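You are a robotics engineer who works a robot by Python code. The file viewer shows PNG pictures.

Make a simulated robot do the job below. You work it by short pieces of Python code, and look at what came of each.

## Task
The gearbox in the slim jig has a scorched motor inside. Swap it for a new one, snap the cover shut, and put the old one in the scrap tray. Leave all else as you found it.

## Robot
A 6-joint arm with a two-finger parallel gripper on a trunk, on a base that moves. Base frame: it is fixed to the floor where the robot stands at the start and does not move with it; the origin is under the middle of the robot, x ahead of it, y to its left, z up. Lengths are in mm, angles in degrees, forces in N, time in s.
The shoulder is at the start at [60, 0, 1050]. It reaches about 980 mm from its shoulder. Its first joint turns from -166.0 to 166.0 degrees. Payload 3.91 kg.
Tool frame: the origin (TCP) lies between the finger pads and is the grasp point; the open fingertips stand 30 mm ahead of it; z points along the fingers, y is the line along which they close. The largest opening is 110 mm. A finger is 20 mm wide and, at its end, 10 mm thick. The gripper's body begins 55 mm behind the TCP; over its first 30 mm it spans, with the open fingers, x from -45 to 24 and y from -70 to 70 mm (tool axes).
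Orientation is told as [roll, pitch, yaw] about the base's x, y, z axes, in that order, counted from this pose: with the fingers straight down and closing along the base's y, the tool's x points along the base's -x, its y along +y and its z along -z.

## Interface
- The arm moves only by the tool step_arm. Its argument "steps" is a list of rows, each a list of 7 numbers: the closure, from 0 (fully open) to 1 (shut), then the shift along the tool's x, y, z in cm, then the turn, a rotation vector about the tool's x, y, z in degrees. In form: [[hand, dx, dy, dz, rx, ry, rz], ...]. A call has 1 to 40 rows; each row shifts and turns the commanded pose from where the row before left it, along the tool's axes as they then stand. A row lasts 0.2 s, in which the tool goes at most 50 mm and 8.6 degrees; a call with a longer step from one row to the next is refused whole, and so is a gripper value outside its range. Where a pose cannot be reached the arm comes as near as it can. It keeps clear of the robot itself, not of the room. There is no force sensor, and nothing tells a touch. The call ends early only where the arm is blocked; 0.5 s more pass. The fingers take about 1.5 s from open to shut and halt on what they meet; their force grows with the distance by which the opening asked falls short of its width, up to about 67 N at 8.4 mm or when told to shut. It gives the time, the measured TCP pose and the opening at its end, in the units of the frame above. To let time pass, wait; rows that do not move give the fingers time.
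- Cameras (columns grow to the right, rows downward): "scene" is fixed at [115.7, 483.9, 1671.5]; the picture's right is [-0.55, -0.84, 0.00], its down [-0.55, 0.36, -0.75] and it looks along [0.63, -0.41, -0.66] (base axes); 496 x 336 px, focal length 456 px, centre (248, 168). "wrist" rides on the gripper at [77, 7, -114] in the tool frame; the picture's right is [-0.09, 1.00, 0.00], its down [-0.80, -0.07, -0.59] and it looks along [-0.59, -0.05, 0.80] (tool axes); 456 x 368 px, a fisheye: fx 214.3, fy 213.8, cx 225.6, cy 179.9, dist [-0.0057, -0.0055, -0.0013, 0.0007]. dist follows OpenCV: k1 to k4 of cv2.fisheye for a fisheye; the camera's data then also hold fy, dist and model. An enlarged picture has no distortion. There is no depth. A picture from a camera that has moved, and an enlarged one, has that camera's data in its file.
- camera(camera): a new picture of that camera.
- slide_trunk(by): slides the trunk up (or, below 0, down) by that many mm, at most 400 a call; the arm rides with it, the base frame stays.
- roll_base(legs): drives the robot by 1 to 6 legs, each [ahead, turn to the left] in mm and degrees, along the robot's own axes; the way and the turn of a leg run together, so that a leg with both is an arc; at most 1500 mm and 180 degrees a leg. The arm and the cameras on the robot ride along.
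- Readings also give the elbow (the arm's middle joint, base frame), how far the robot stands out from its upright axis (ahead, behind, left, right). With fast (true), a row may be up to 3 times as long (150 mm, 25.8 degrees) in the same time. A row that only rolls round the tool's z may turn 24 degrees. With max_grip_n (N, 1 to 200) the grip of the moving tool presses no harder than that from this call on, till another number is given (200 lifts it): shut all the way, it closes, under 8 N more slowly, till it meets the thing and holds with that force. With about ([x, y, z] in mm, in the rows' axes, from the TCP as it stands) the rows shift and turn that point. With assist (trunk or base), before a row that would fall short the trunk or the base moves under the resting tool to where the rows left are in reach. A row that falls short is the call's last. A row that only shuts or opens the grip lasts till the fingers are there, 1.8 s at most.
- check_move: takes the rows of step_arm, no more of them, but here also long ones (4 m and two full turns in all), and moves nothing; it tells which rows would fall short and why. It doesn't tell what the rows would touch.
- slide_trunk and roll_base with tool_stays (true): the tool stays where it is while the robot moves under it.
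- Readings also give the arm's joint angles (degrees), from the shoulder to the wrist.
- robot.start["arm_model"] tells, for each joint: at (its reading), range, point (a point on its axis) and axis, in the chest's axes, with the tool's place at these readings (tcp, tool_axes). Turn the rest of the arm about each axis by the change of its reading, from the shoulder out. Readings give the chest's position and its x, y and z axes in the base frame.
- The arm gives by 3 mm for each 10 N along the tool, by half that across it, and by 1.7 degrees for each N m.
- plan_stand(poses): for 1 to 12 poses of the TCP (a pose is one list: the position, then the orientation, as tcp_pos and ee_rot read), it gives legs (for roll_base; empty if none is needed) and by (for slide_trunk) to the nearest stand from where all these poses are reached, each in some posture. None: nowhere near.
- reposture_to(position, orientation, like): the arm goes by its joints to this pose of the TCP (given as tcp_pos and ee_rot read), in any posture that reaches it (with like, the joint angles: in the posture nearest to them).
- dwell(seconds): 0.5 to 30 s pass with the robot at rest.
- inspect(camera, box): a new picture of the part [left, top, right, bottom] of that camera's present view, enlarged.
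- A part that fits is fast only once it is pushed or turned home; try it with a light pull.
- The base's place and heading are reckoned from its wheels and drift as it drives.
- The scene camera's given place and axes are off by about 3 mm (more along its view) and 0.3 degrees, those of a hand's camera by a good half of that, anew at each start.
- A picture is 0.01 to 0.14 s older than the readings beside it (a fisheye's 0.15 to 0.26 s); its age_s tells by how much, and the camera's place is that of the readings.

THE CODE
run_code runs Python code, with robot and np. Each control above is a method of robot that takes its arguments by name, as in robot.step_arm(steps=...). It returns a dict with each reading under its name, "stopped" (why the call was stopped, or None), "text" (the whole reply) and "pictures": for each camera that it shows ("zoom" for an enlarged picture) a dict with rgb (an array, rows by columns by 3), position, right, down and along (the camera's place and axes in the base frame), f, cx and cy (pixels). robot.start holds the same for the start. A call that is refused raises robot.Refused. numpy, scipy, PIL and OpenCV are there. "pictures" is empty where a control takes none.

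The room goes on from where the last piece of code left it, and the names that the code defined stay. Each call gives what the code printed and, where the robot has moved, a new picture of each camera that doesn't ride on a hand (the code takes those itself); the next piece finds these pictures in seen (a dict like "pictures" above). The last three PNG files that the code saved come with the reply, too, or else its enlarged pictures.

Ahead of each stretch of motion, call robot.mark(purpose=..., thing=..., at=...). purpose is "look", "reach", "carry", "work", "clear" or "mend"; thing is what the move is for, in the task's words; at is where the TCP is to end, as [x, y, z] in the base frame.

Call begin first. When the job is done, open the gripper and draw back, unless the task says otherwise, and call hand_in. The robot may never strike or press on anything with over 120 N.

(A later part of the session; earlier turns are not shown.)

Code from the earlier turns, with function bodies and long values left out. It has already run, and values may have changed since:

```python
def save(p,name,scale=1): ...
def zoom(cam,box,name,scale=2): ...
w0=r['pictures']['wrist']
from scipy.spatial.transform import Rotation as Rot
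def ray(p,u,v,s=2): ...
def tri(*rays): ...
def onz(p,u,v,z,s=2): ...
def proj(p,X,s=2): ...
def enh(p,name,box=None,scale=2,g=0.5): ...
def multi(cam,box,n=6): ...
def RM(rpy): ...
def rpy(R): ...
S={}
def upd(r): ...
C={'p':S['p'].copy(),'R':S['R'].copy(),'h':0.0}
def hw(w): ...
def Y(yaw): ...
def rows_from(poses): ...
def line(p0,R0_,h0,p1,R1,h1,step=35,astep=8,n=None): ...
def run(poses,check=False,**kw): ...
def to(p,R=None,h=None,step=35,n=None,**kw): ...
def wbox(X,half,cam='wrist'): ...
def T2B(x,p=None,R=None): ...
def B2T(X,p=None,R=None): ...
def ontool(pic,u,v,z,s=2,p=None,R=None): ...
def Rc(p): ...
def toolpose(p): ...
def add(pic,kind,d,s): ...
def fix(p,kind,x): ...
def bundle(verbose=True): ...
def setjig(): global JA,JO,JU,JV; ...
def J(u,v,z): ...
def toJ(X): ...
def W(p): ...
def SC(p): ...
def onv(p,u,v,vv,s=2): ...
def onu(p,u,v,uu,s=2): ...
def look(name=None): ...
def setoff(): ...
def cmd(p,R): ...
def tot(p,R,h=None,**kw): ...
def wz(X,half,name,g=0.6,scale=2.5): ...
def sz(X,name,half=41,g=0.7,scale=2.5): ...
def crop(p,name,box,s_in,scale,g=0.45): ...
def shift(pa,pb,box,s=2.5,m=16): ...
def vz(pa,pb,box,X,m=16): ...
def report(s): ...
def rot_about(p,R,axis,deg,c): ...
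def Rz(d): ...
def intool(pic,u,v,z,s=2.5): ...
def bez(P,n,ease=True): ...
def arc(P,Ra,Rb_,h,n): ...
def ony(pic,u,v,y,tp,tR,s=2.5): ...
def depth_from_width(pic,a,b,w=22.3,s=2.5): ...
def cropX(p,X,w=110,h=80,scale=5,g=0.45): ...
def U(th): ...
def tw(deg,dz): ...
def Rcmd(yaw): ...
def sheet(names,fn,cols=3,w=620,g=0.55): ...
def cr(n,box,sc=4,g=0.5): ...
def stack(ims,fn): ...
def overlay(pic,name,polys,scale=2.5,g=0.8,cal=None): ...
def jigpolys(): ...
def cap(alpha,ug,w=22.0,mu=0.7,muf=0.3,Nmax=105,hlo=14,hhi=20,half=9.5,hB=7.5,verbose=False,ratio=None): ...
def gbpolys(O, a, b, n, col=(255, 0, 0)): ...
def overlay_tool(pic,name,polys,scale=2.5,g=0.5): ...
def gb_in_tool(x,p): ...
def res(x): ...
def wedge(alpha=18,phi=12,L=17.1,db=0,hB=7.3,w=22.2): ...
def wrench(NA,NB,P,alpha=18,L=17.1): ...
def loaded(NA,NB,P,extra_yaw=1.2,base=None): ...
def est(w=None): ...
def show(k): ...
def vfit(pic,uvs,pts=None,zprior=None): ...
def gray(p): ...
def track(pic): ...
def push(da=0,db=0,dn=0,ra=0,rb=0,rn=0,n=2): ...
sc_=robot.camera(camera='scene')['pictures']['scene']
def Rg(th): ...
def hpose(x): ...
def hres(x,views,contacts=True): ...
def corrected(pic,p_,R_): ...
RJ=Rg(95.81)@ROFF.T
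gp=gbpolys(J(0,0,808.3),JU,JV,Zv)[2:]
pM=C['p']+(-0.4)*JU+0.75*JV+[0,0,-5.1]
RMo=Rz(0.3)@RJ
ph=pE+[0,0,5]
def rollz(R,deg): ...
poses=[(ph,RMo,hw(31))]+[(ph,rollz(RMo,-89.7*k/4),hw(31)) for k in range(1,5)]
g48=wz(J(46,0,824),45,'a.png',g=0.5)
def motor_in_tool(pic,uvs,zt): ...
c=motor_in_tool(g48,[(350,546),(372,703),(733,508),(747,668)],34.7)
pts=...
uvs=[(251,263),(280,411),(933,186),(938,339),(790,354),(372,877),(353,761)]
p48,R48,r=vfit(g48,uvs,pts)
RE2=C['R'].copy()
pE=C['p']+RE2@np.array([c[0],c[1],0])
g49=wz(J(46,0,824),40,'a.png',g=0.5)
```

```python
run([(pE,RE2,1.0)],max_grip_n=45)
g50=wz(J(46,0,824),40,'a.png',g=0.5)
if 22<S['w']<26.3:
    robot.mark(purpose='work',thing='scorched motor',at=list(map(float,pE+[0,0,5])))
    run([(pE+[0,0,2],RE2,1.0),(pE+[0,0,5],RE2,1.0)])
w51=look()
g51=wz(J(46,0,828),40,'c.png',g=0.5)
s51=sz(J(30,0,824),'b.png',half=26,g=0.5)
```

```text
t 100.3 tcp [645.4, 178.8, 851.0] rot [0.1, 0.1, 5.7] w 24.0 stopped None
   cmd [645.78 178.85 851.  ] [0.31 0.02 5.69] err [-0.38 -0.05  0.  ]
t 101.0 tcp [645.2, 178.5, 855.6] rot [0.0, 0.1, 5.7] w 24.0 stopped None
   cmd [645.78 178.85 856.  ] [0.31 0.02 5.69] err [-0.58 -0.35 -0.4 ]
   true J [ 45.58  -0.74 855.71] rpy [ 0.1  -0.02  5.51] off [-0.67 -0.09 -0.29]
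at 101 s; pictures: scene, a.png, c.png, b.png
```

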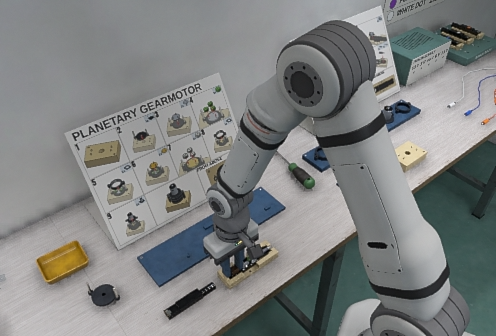

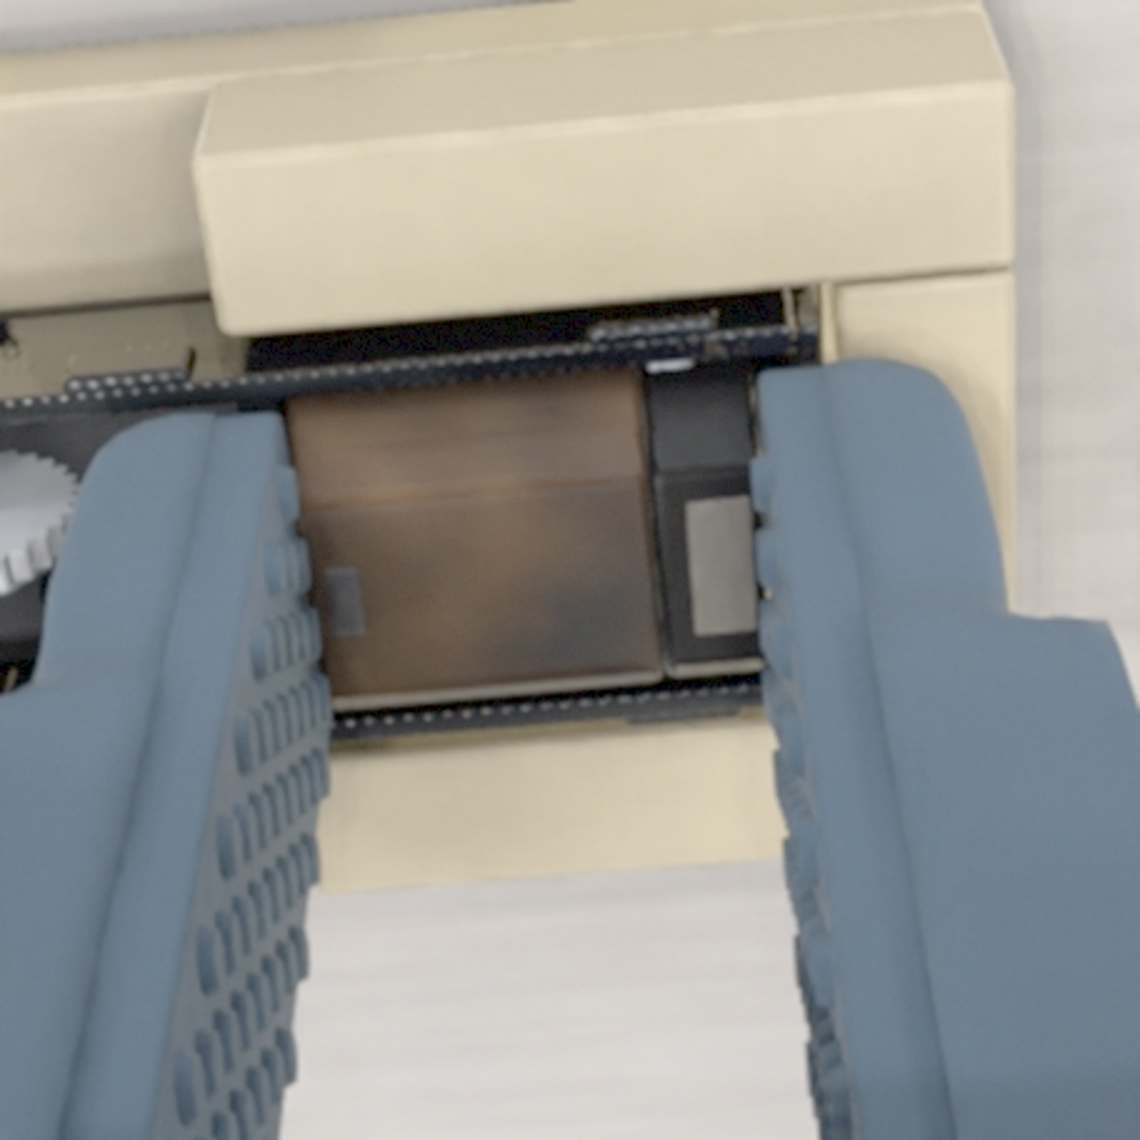

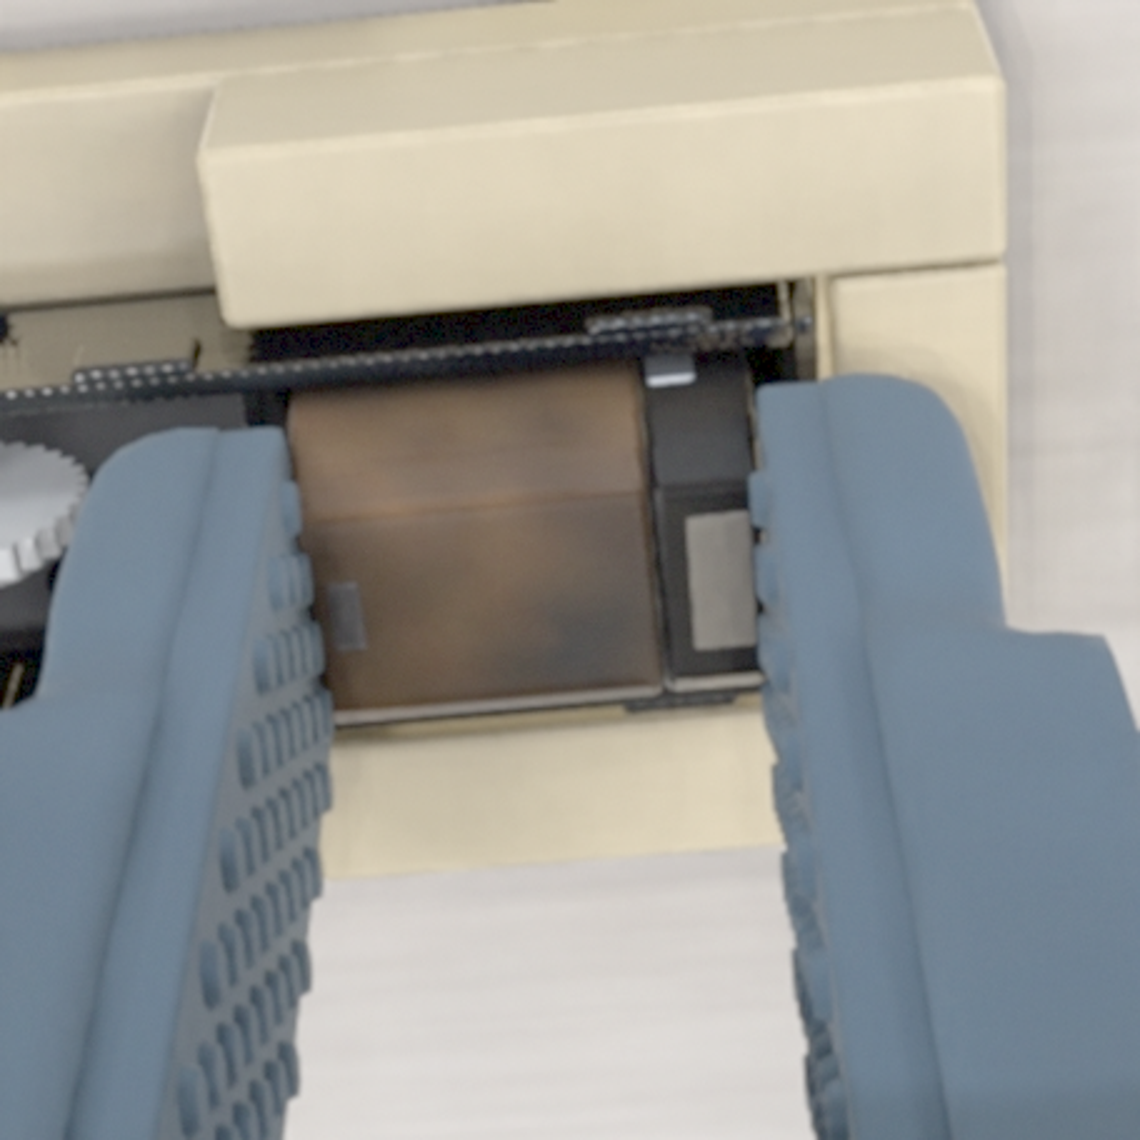

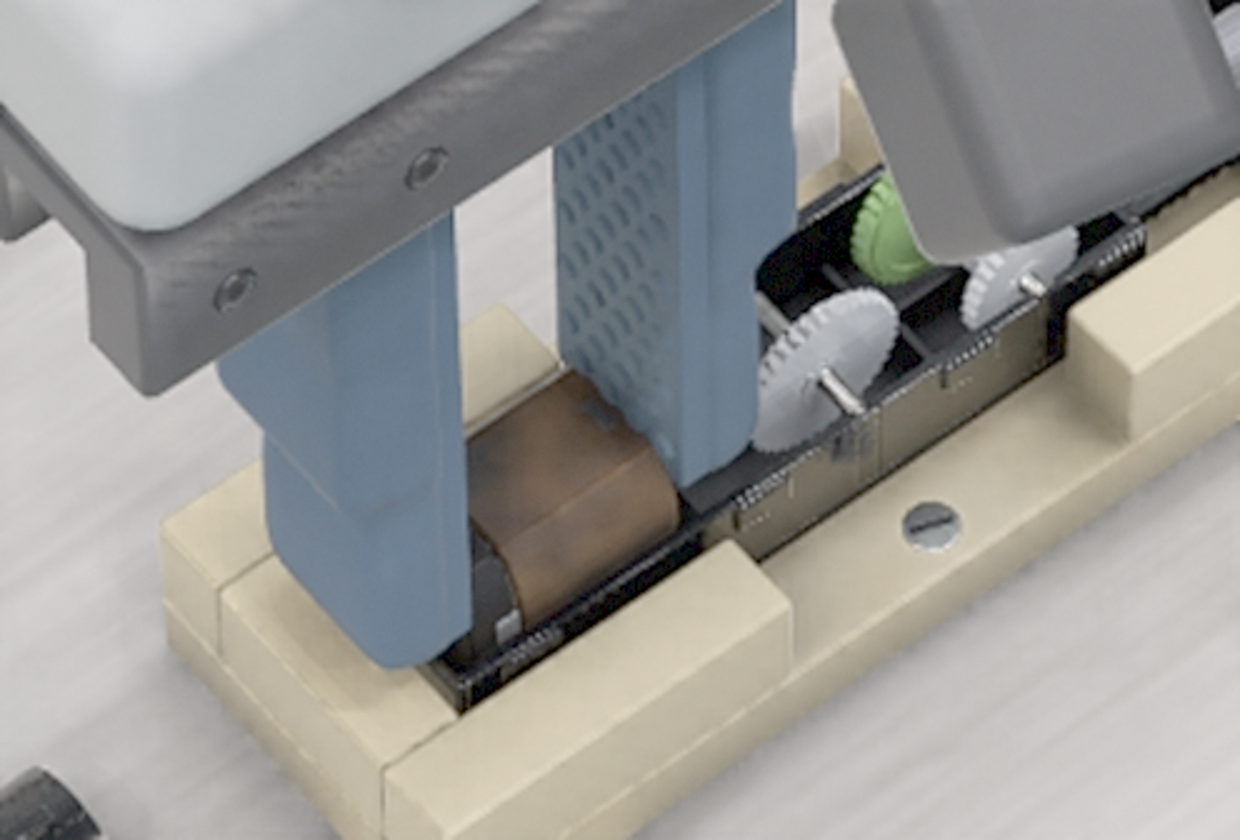

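```python
st=sz(np.array([850,460,815.]),'a.png',half=55,g=0.9)
q=SC(sc_)
print('card foot',onz(q,297,622,800.5,2.5),'stand rear foot',onz(q,208,512,800.5,2.5),'plate',onz(q,259,737,805,2.5))
T=np.array([878,488,0.])
overlay(st,'a.png',[([T+[0,0,803],T+[0,0,826]],(255,0,0)),([T+[-10,-27,803],T+[10,-27,803],T+[10,27,803],T+[-10,27,803],T+[-10,-27,803]],(0,0,255))],g=0.9,cal=SC)
g51t=W(g51)
print(motor_in_tool(g51,[(300,524),(331,706),(758,483),(772,672)],25.7))
```

```text
card foot [861.93 365.54 800.5 ] stand rear foot [1052.16  390.55  800.5 ] plate [756.19 440.15 805.  ]
   centre [ 0.7   0.25 25.7 ] length 24.09 yaw off y -0.42 flat 11.06 11.3
[ 0.7   0.25 25.7 ]
at 101 s; pictures: a.png
```

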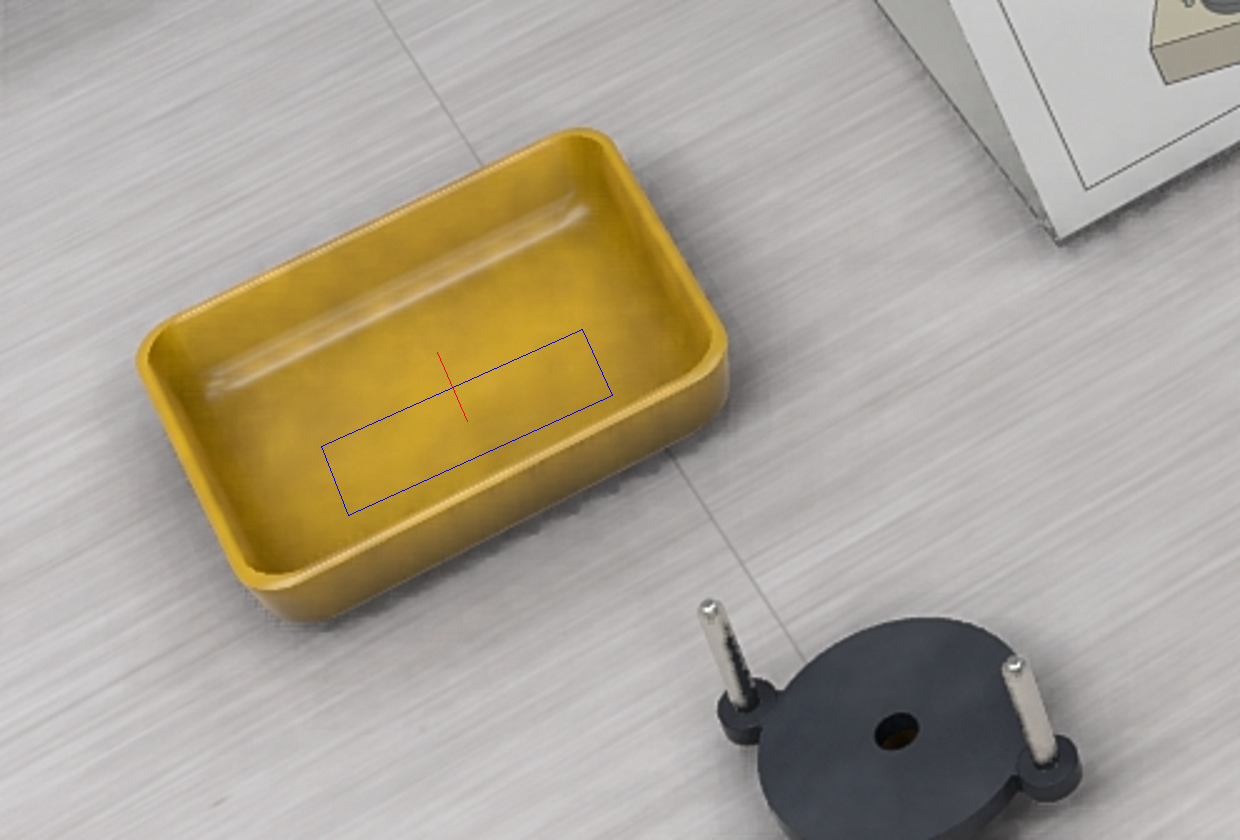

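```python
pT=np.array([879.5,489.,844.0]); RTy=Rz(-4)@RE2
p0=C['p'].copy()
poses=[(p0+[0,0,6],RE2,1.0),(p0+[0,0,17],RE2,1.0)]+arc([p0+[0,0,17],p0+[0,0,75],pT+[-20,-10,130],pT+[0,0,7]],RE2,RTy,1.0,12)+[(pT,RTy,1.0)]
for p_,_,_ in poses: print(p_.round(),end=' ')
print(robot.check_move(steps=rows_from(poses))['text'])
robot.mark(purpose='carry',thing='scorched motor',at=list(map(float,pT)))
run(poses)
w52=look('a.png')
s52=sz(np.array([878,488,815.]),'b.png',half=36,g=0.9)
s52h=sz(J(0,0,820),'c.png',half=34,g=0.5)
```

```text
[646. 179. 862.] [646. 179. 873.] [652. 187. 890.] [666. 207. 903.] [686. 235. 914.] [710. 268. 923.] [736. 304. 928.] [764. 342. 930.] [792. 380. 928.] [819. 416. 921.] [843. 447. 909.] [862. 471. 892.] [874. 485. 870.] [880. 489. 851.] [880. 489. 844.] every row is in reach
t 104.2 tcp [880.7, 487.9, 845.4] rot [0.4, 0.3, 2.0] w 24.0 stopped None
   cmd [879.5 489.  844. ] [0.31 0.02 1.69] err [ 1.2 -1.1  1.4]
   true J [ 331.06 -265.25  846.45] rpy [0.4  0.3  1.74] off [-0.15  0.57  2.45]
at 104 s; pictures: scene, a.png, b.png, c.png
```

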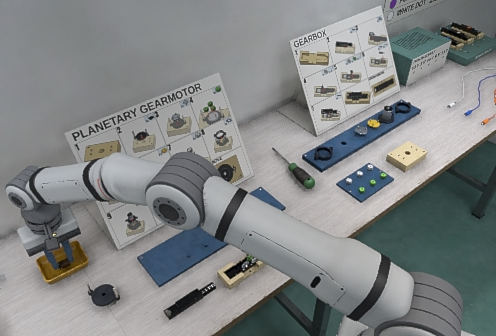

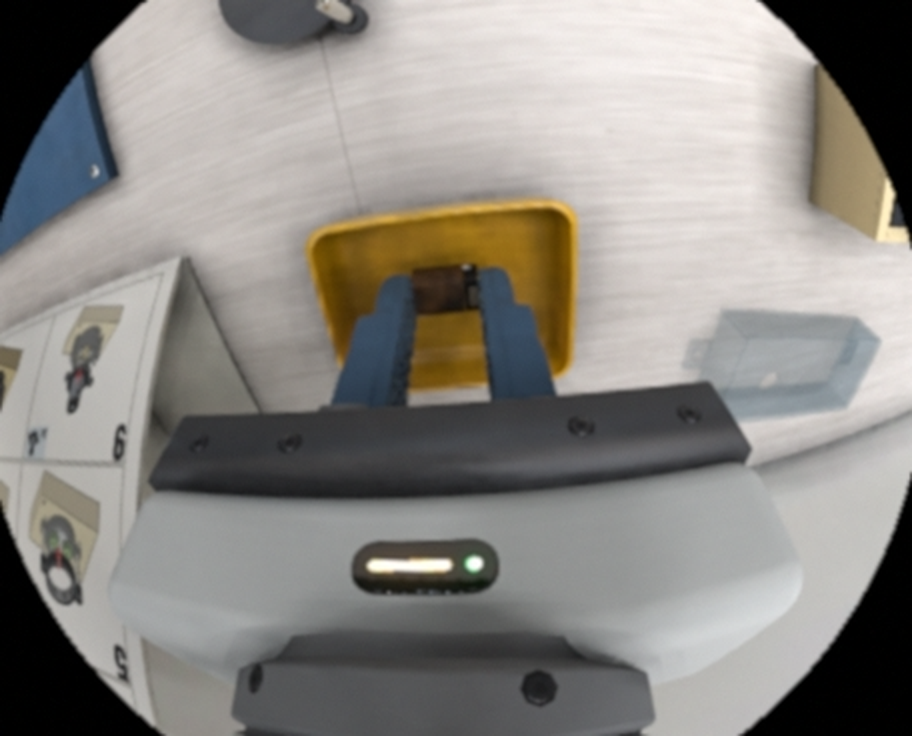

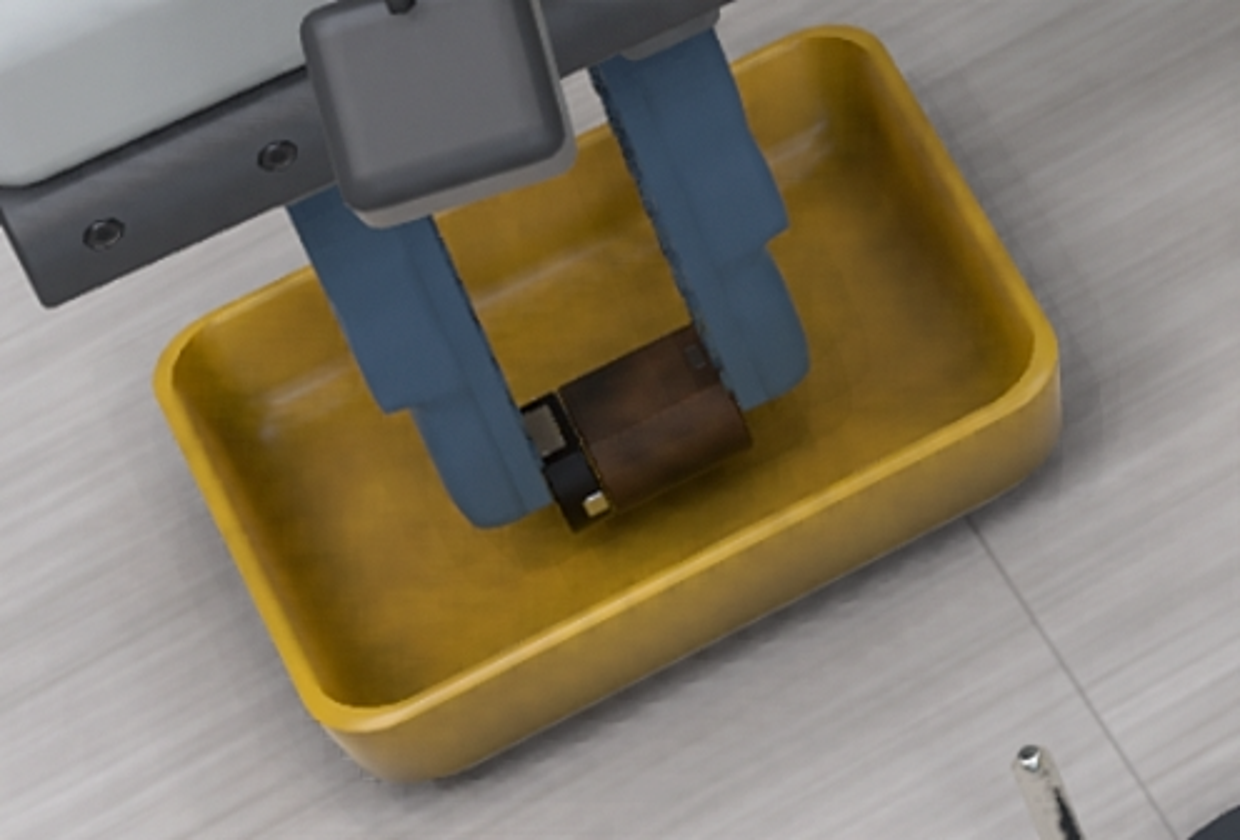

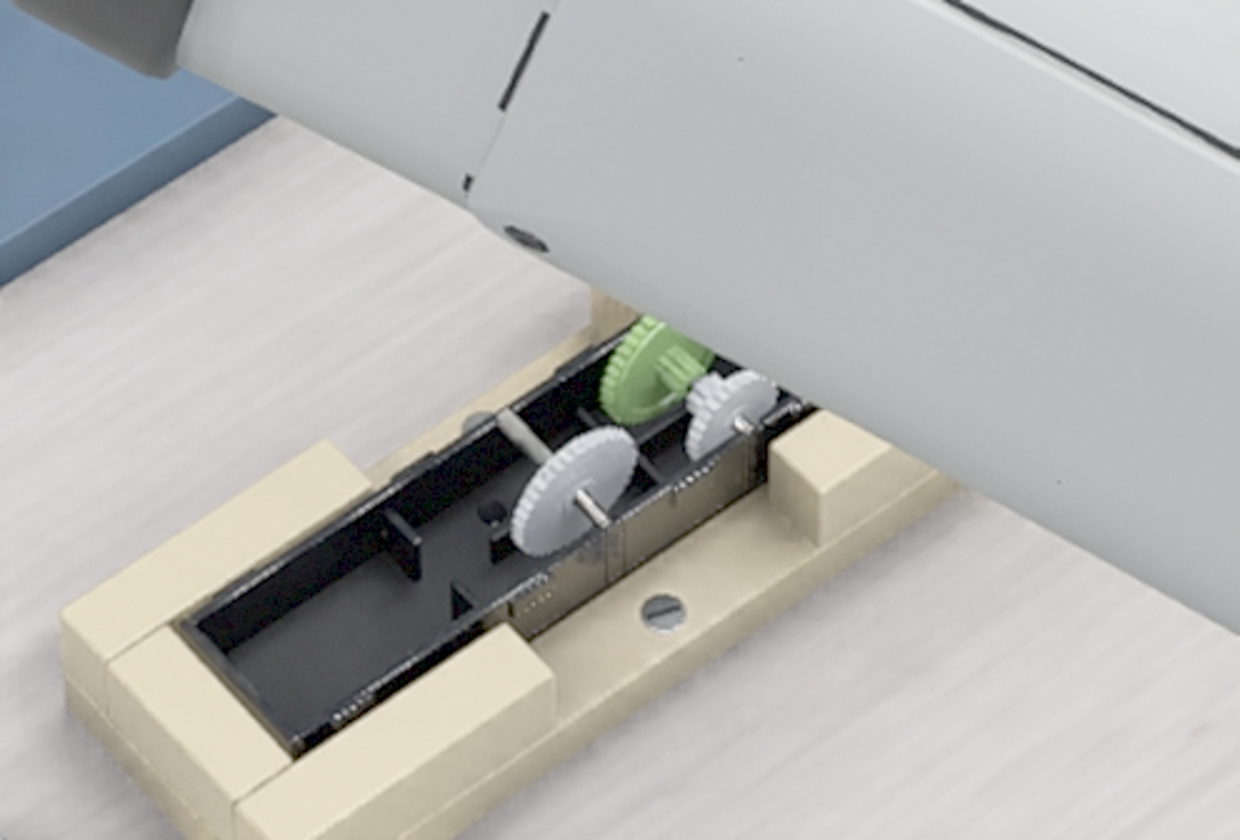

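```python
p=robot.inspect(camera='wrist',box=[330,135,450,235])['pictures']['zoom']; enh(p,'a.png',None,2.5,1.0)
p=robot.inspect(camera='wrist',box=[376,25,455,130])['pictures']['zoom']; enh(p,'b.png',None,2.5,0.8)
enh(w0,'c.png',None,3,1.0)
```

```text
at 104 s; pictures: a.png, b.png, c.png
```

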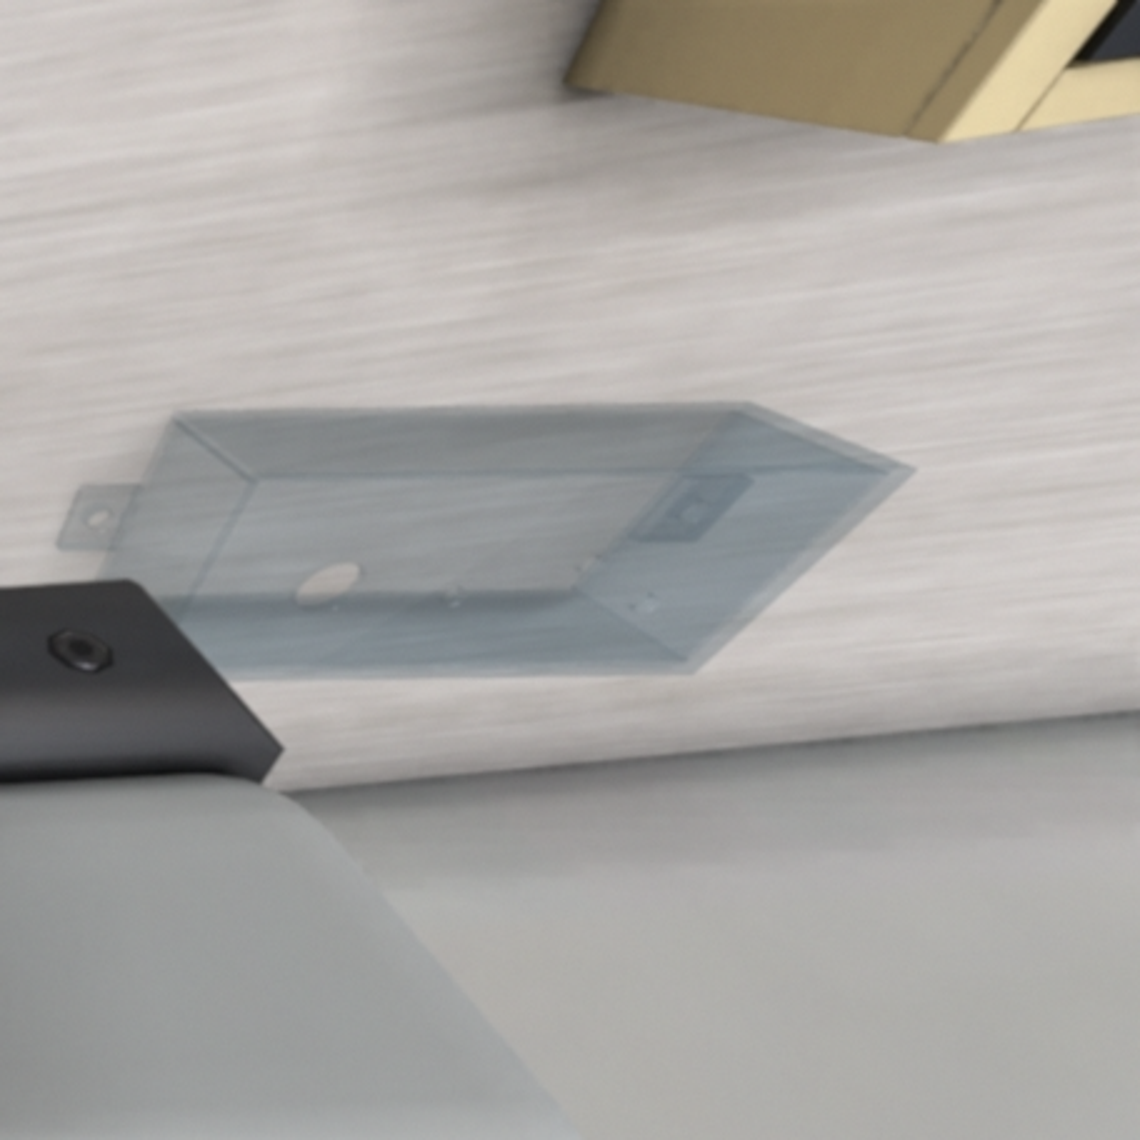

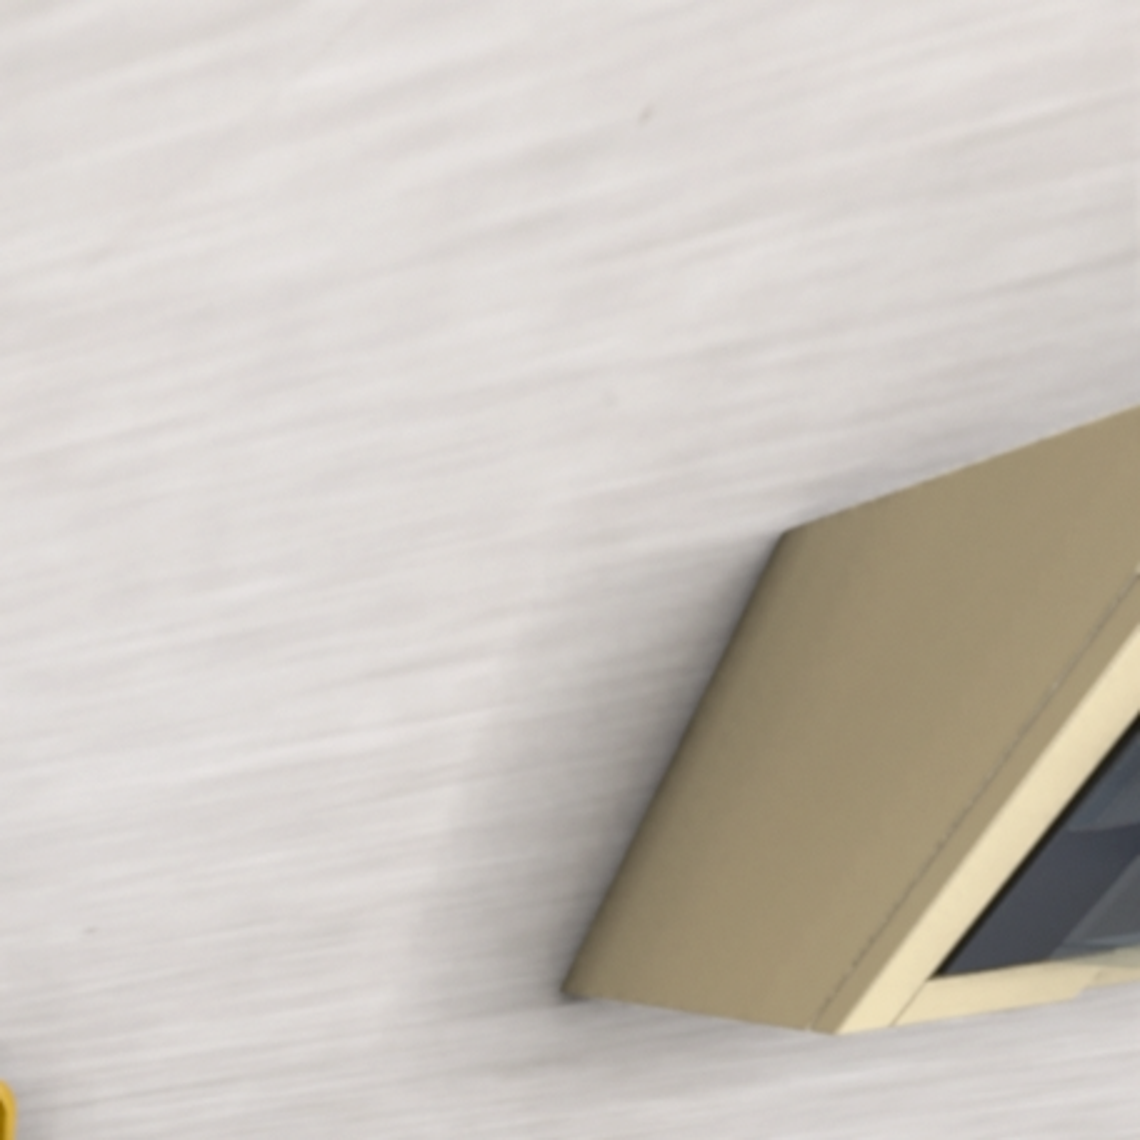

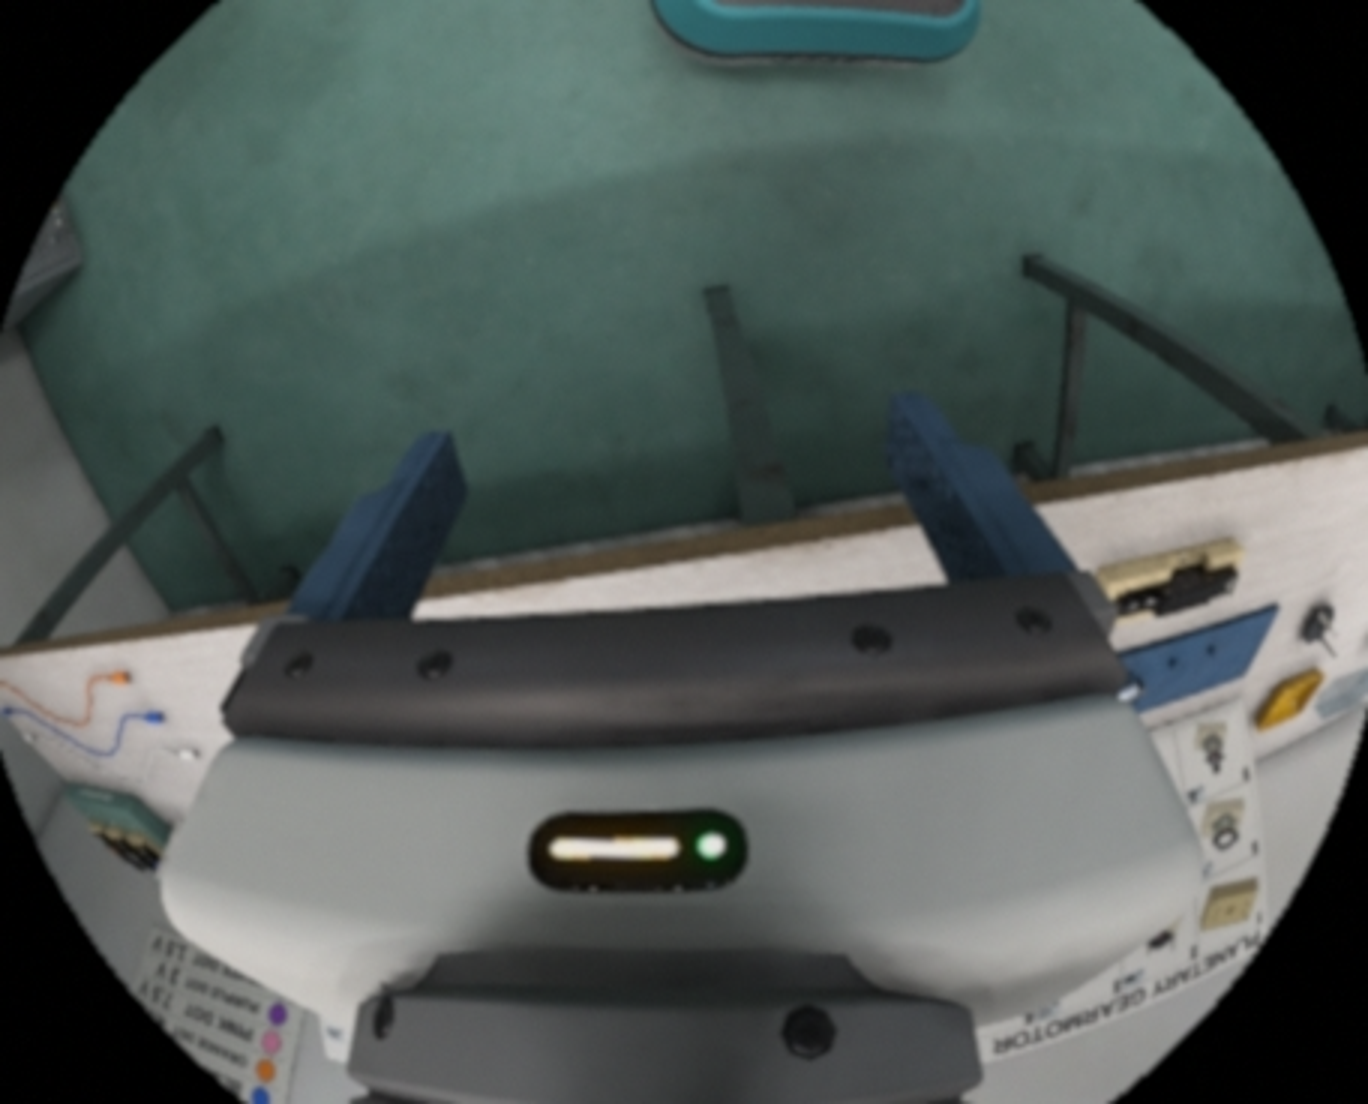

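```python
p0=C['p'].copy(); R0_=C['R'].copy()
robot.mark(purpose='clear',thing='scorched motor',at=list(map(float,p0+[0,0,30])))
run([(p0,R0_,hw(33)),(p0+[0,0,14],R0_,hw(33))])
pN2=np.array([752.,104.5,850.0])-np.array([-0.8,-0.3,0]); RN2=Rz(117.7-95.81)@RE2
robot.mark(purpose='reach',thing='new motor',at=list(map(float,pN2)))
poses=arc([C['p'],C['p']+[-5,0,85],pN2+[5,40,90],pN2+[0,0,13]],R0_,RN2,hw(33),13)
for p_,_,_ in poses: print(p_.round(),end=' ')
run(poses)
w53=look()
g53=wz(np.array([752,104.5,822.]),42,'a.png',g=0.7)
s53=sz(np.array([752,104.5,820.]),'b.png',half=18,g=0.7)
s53h=sz(J(0,0,820),'c.png',half=32,g=0.5)
```

```text
t 105.2 tcp [880.3, 488.1, 856.3] rot [0.5, 0.2, 2.0] w 32.9 stopped None
   cmd [879.5 489.  858. ] [0.31 0.02 1.69] err [ 0.8 -0.9 -1.7]
[877. 484. 876.] [870. 465. 892.] [859. 438. 904.] [847. 404. 913.] [834. 365. 919.] [820. 324. 921.] [806. 281. 921.] [792. 240. 917.] [780. 201. 911.] [769. 166. 902.] [761. 138. 891.] [755. 117. 877.] [753. 105. 863.] t 108.4 tcp [751.6, 104.7, 861.5] rot [0.0, 0.2, 27.7] w 32.9 stopped None
   cmd [752.8 104.8 863. ] [ 0.31  0.02 27.58] err [-1.2 -0.1 -1.5]
   true J [-38.05 -97.98 863.86] rpy [ 0.1   0.24 27.65] off [-2.48  0.61  0.86]
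at 108 s; pictures: scene, a.png, b.png, c.png
```

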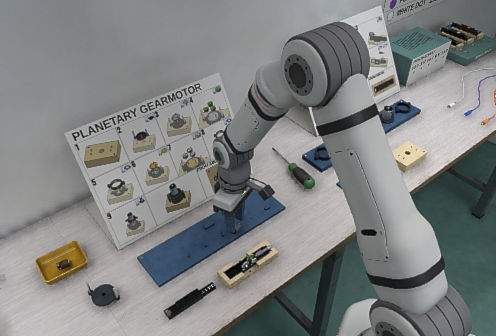

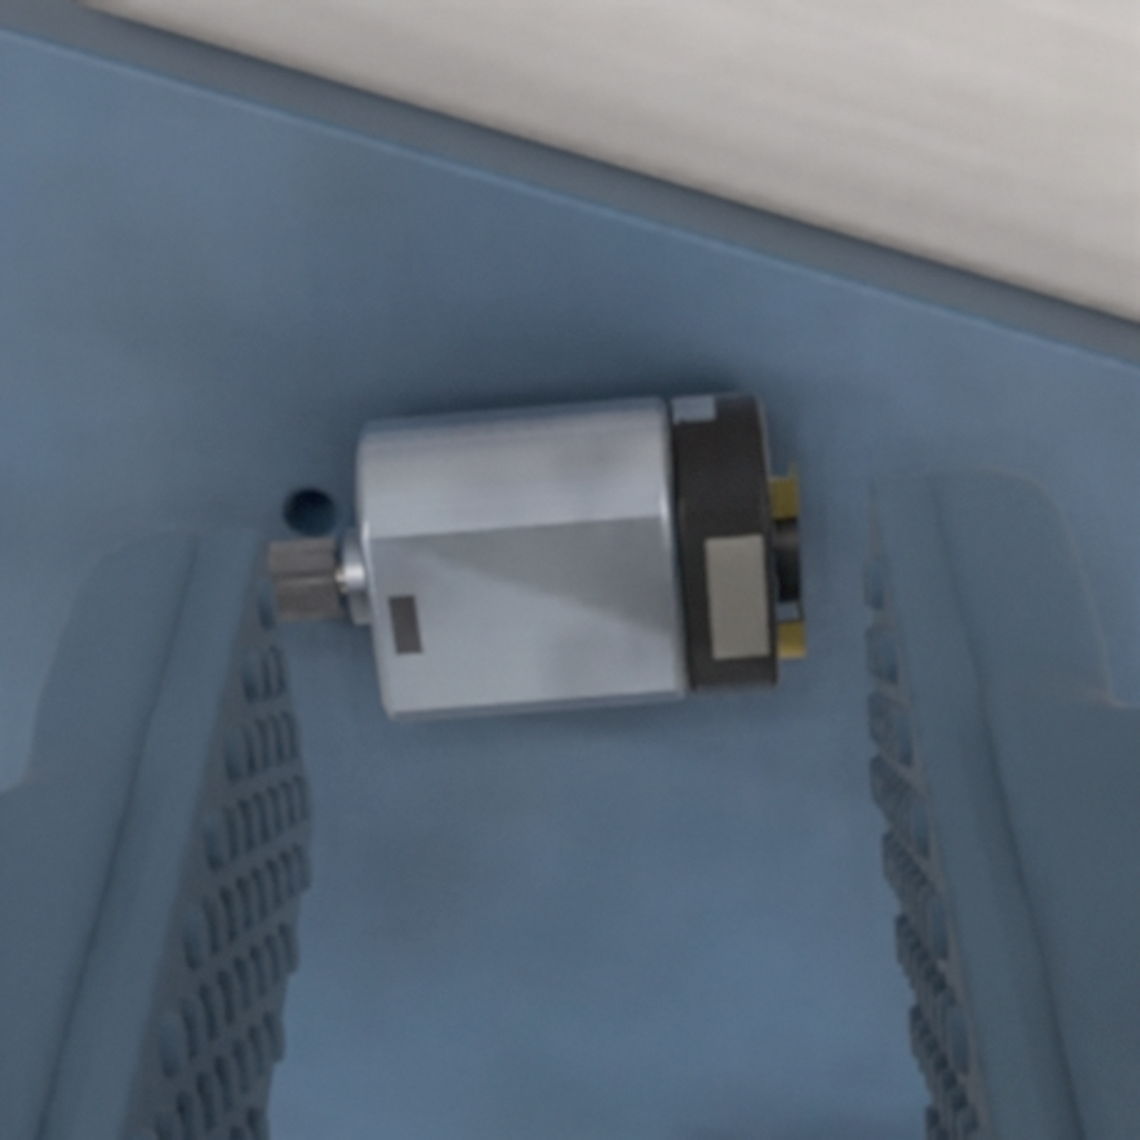

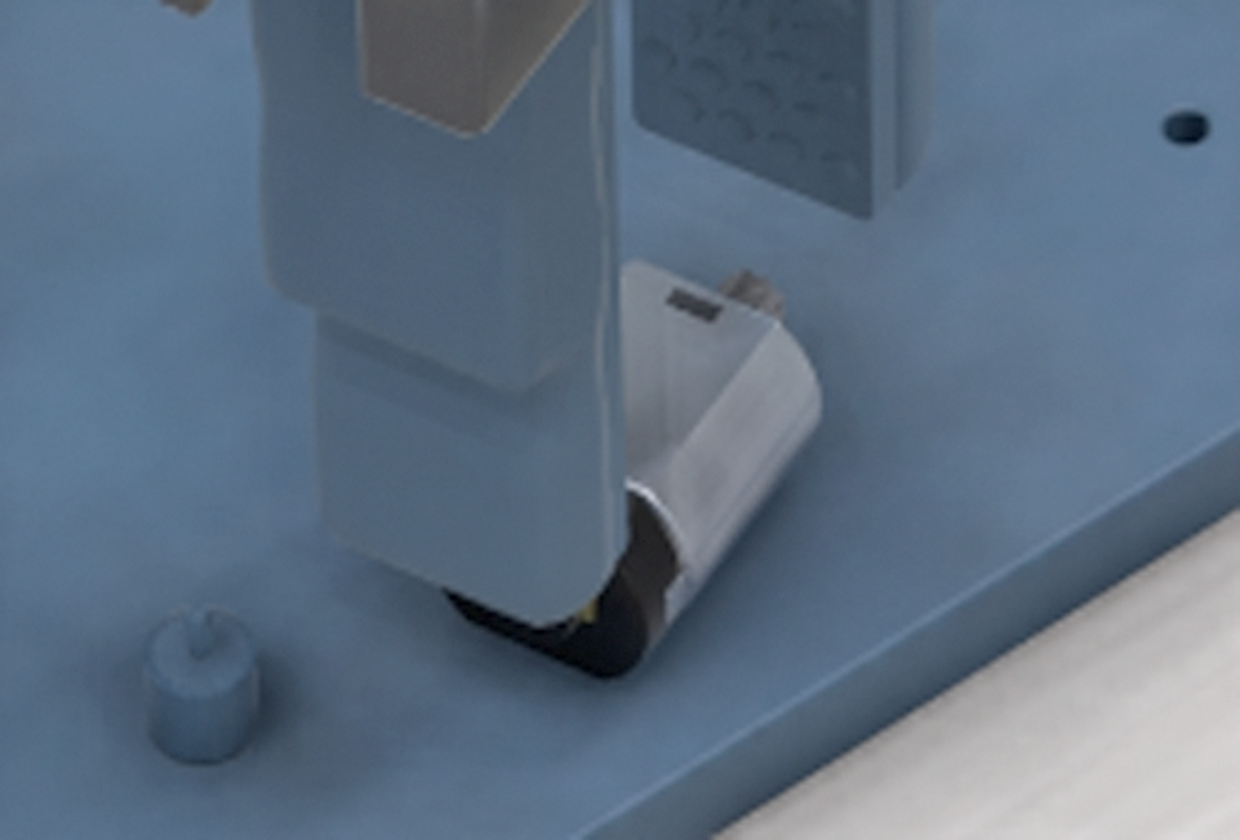

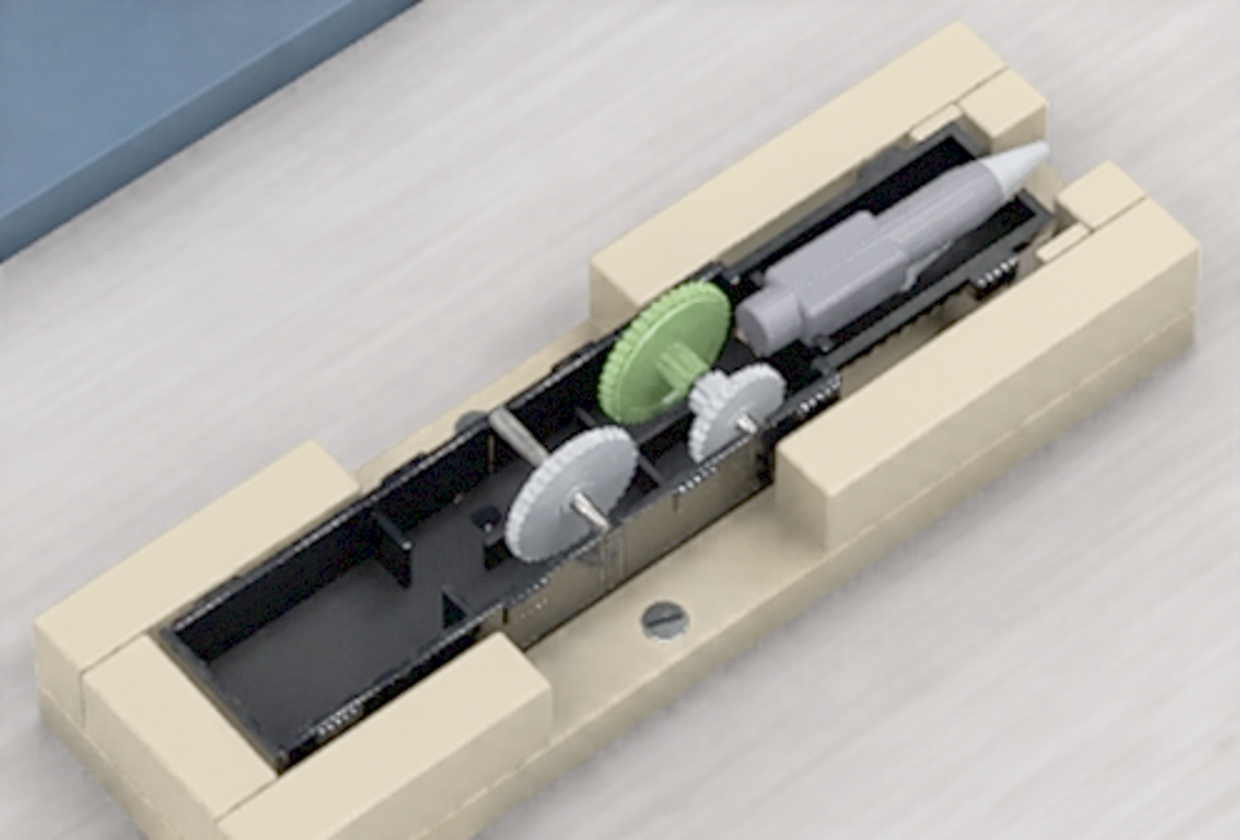

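```python
uv=[(366,537),(388,712),(771,512),(779,685)]
for z in (38,39,40): c=motor_in_tool(g53,uv,z)
print(tri(ray(W(g53),405.5,625,2.5),ray(SC(s53),694,305,2.5)))
# slot-to-label distance as a depth cue: old motor in g48 (top at 34.7) and g51 (25.7), new motor in g53
def span(pic,a,b,z): return np.linalg.norm(intool(pic,*a,z)-intool(pic,*b,z))
print(span(g48,(390,627),(702,591),34.7),span(g49,(346,585),(721,550),25.7),span(g51,(346,616),(722,581),25.7),[span(g53,(405.5,625),(737,597),z) for z in (38,39,40)])
print(intool(g48,390,627,34.7),intool(g48,702,591,34.7)); print(intool(g51,346,616,25.7),intool(g51,722,581,25.7)); print(intool(g53,405.5,625,39),intool(g53,737,597,39))
```

```text
centre [-1.15 -0.46 38.  ] length 24.2 yaw off y 0.78 flat 11.83 11.56
   centre [-1.66 -0.52 39.  ] length 24.36 yaw off y 0.78 flat 11.91 11.63
   centre [-2.16 -0.58 40.  ] length 24.53 yaw off y 0.78 flat 11.99 11.71
(array([756.85,  96.44, 824.01]), [0.15, 0.15])
20.19440397779821 20.05963054893652 20.182778387118134 [np.float64(20.194589184742046), np.float64(20.32939980580182), np.float64(20.464210426861595)]
[ -1.4  -10.76  34.7 ] [-0.56  9.42 34.7 ]
[  0.52 -10.18  25.7 ] [ 0.9 10.  25.7]
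[ -1.55 -10.96  39.  ] [-1.4   9.37 39.  ]
at 108 s; pictures: none, as the robot has not moved
```

```python
RN3=Rz(0.4)@RN2
pN3=C['p']+RN2@np.array([-1.3,-0.55,0]); pN3[2]=850.4
robot.mark(purpose='reach',thing='new motor',at=list(map(float,pN3)))
run([(pN3+[0,0,4],RN3,hw(33)),(pN3,RN3,hw(33))])
run([(pN3,RN3,1.0)],max_grip_n=35)
g54=wz(np.array([752,104.5,822.]),40,'a.png',g=0.7)
assert 23<S['w']<25.5
robot.mark(purpose='carry',thing='new motor',at=list(map(float,pE)))
pH2=pE+[0,0,14.5]
poses=[(pN3+[0,0,7],RN3,1.0)]+arc([pN3+[0,0,7],pN3+[0,0,42],pH2+[0,0,32],pH2],RN3,RE2,1.0,7)
for p_,_,_ in poses: print(p_.round(),end=' ')
run(poses)
w55=look()
g55=wz(J(46,0,830),42,'c.png',g=0.5)
s55=sz(J(42,0,826),'b.png',half=18,g=0.5)
```

```text
t 109.2 tcp [754.3, 104.3, 851.1] rot [0.1, 0.2, 28.1] w 32.9 stopped None
   cmd [754.21 104.91 850.4 ] [ 0.31  0.02 27.98] err [ 0.09 -0.61  0.7 ]
t 110.3 tcp [752.8, 104.3, 851.1] rot [0.1, 0.3, 28.1] w 24.0 stopped None
   cmd [754.21 104.91 850.4 ] [ 0.31  0.02 27.98] err [-1.41 -0.61  0.7 ]
[754. 105. 857.] [749. 108. 869.] [734. 119. 879.] [713. 133. 885.] [690. 149. 887.] [668. 164. 884.] [652. 175. 877.] [646. 179. 866.] t 112.4 tcp [645.7, 178.6, 865.4] rot [0.2, 0.0, 5.6] w 24.0 stopped None
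   cmd [645.78 178.85 865.5 ] [0.31 0.02 5.69] err [-0.08 -0.25 -0.1 ]
   true J [ 46.04  -0.31 865.7 ] rpy [0.23 0.21 5.59] off [-1.14  0.33  0.2 ]
at 112 s; pictures: scene, a.png, c.png, b.png
```

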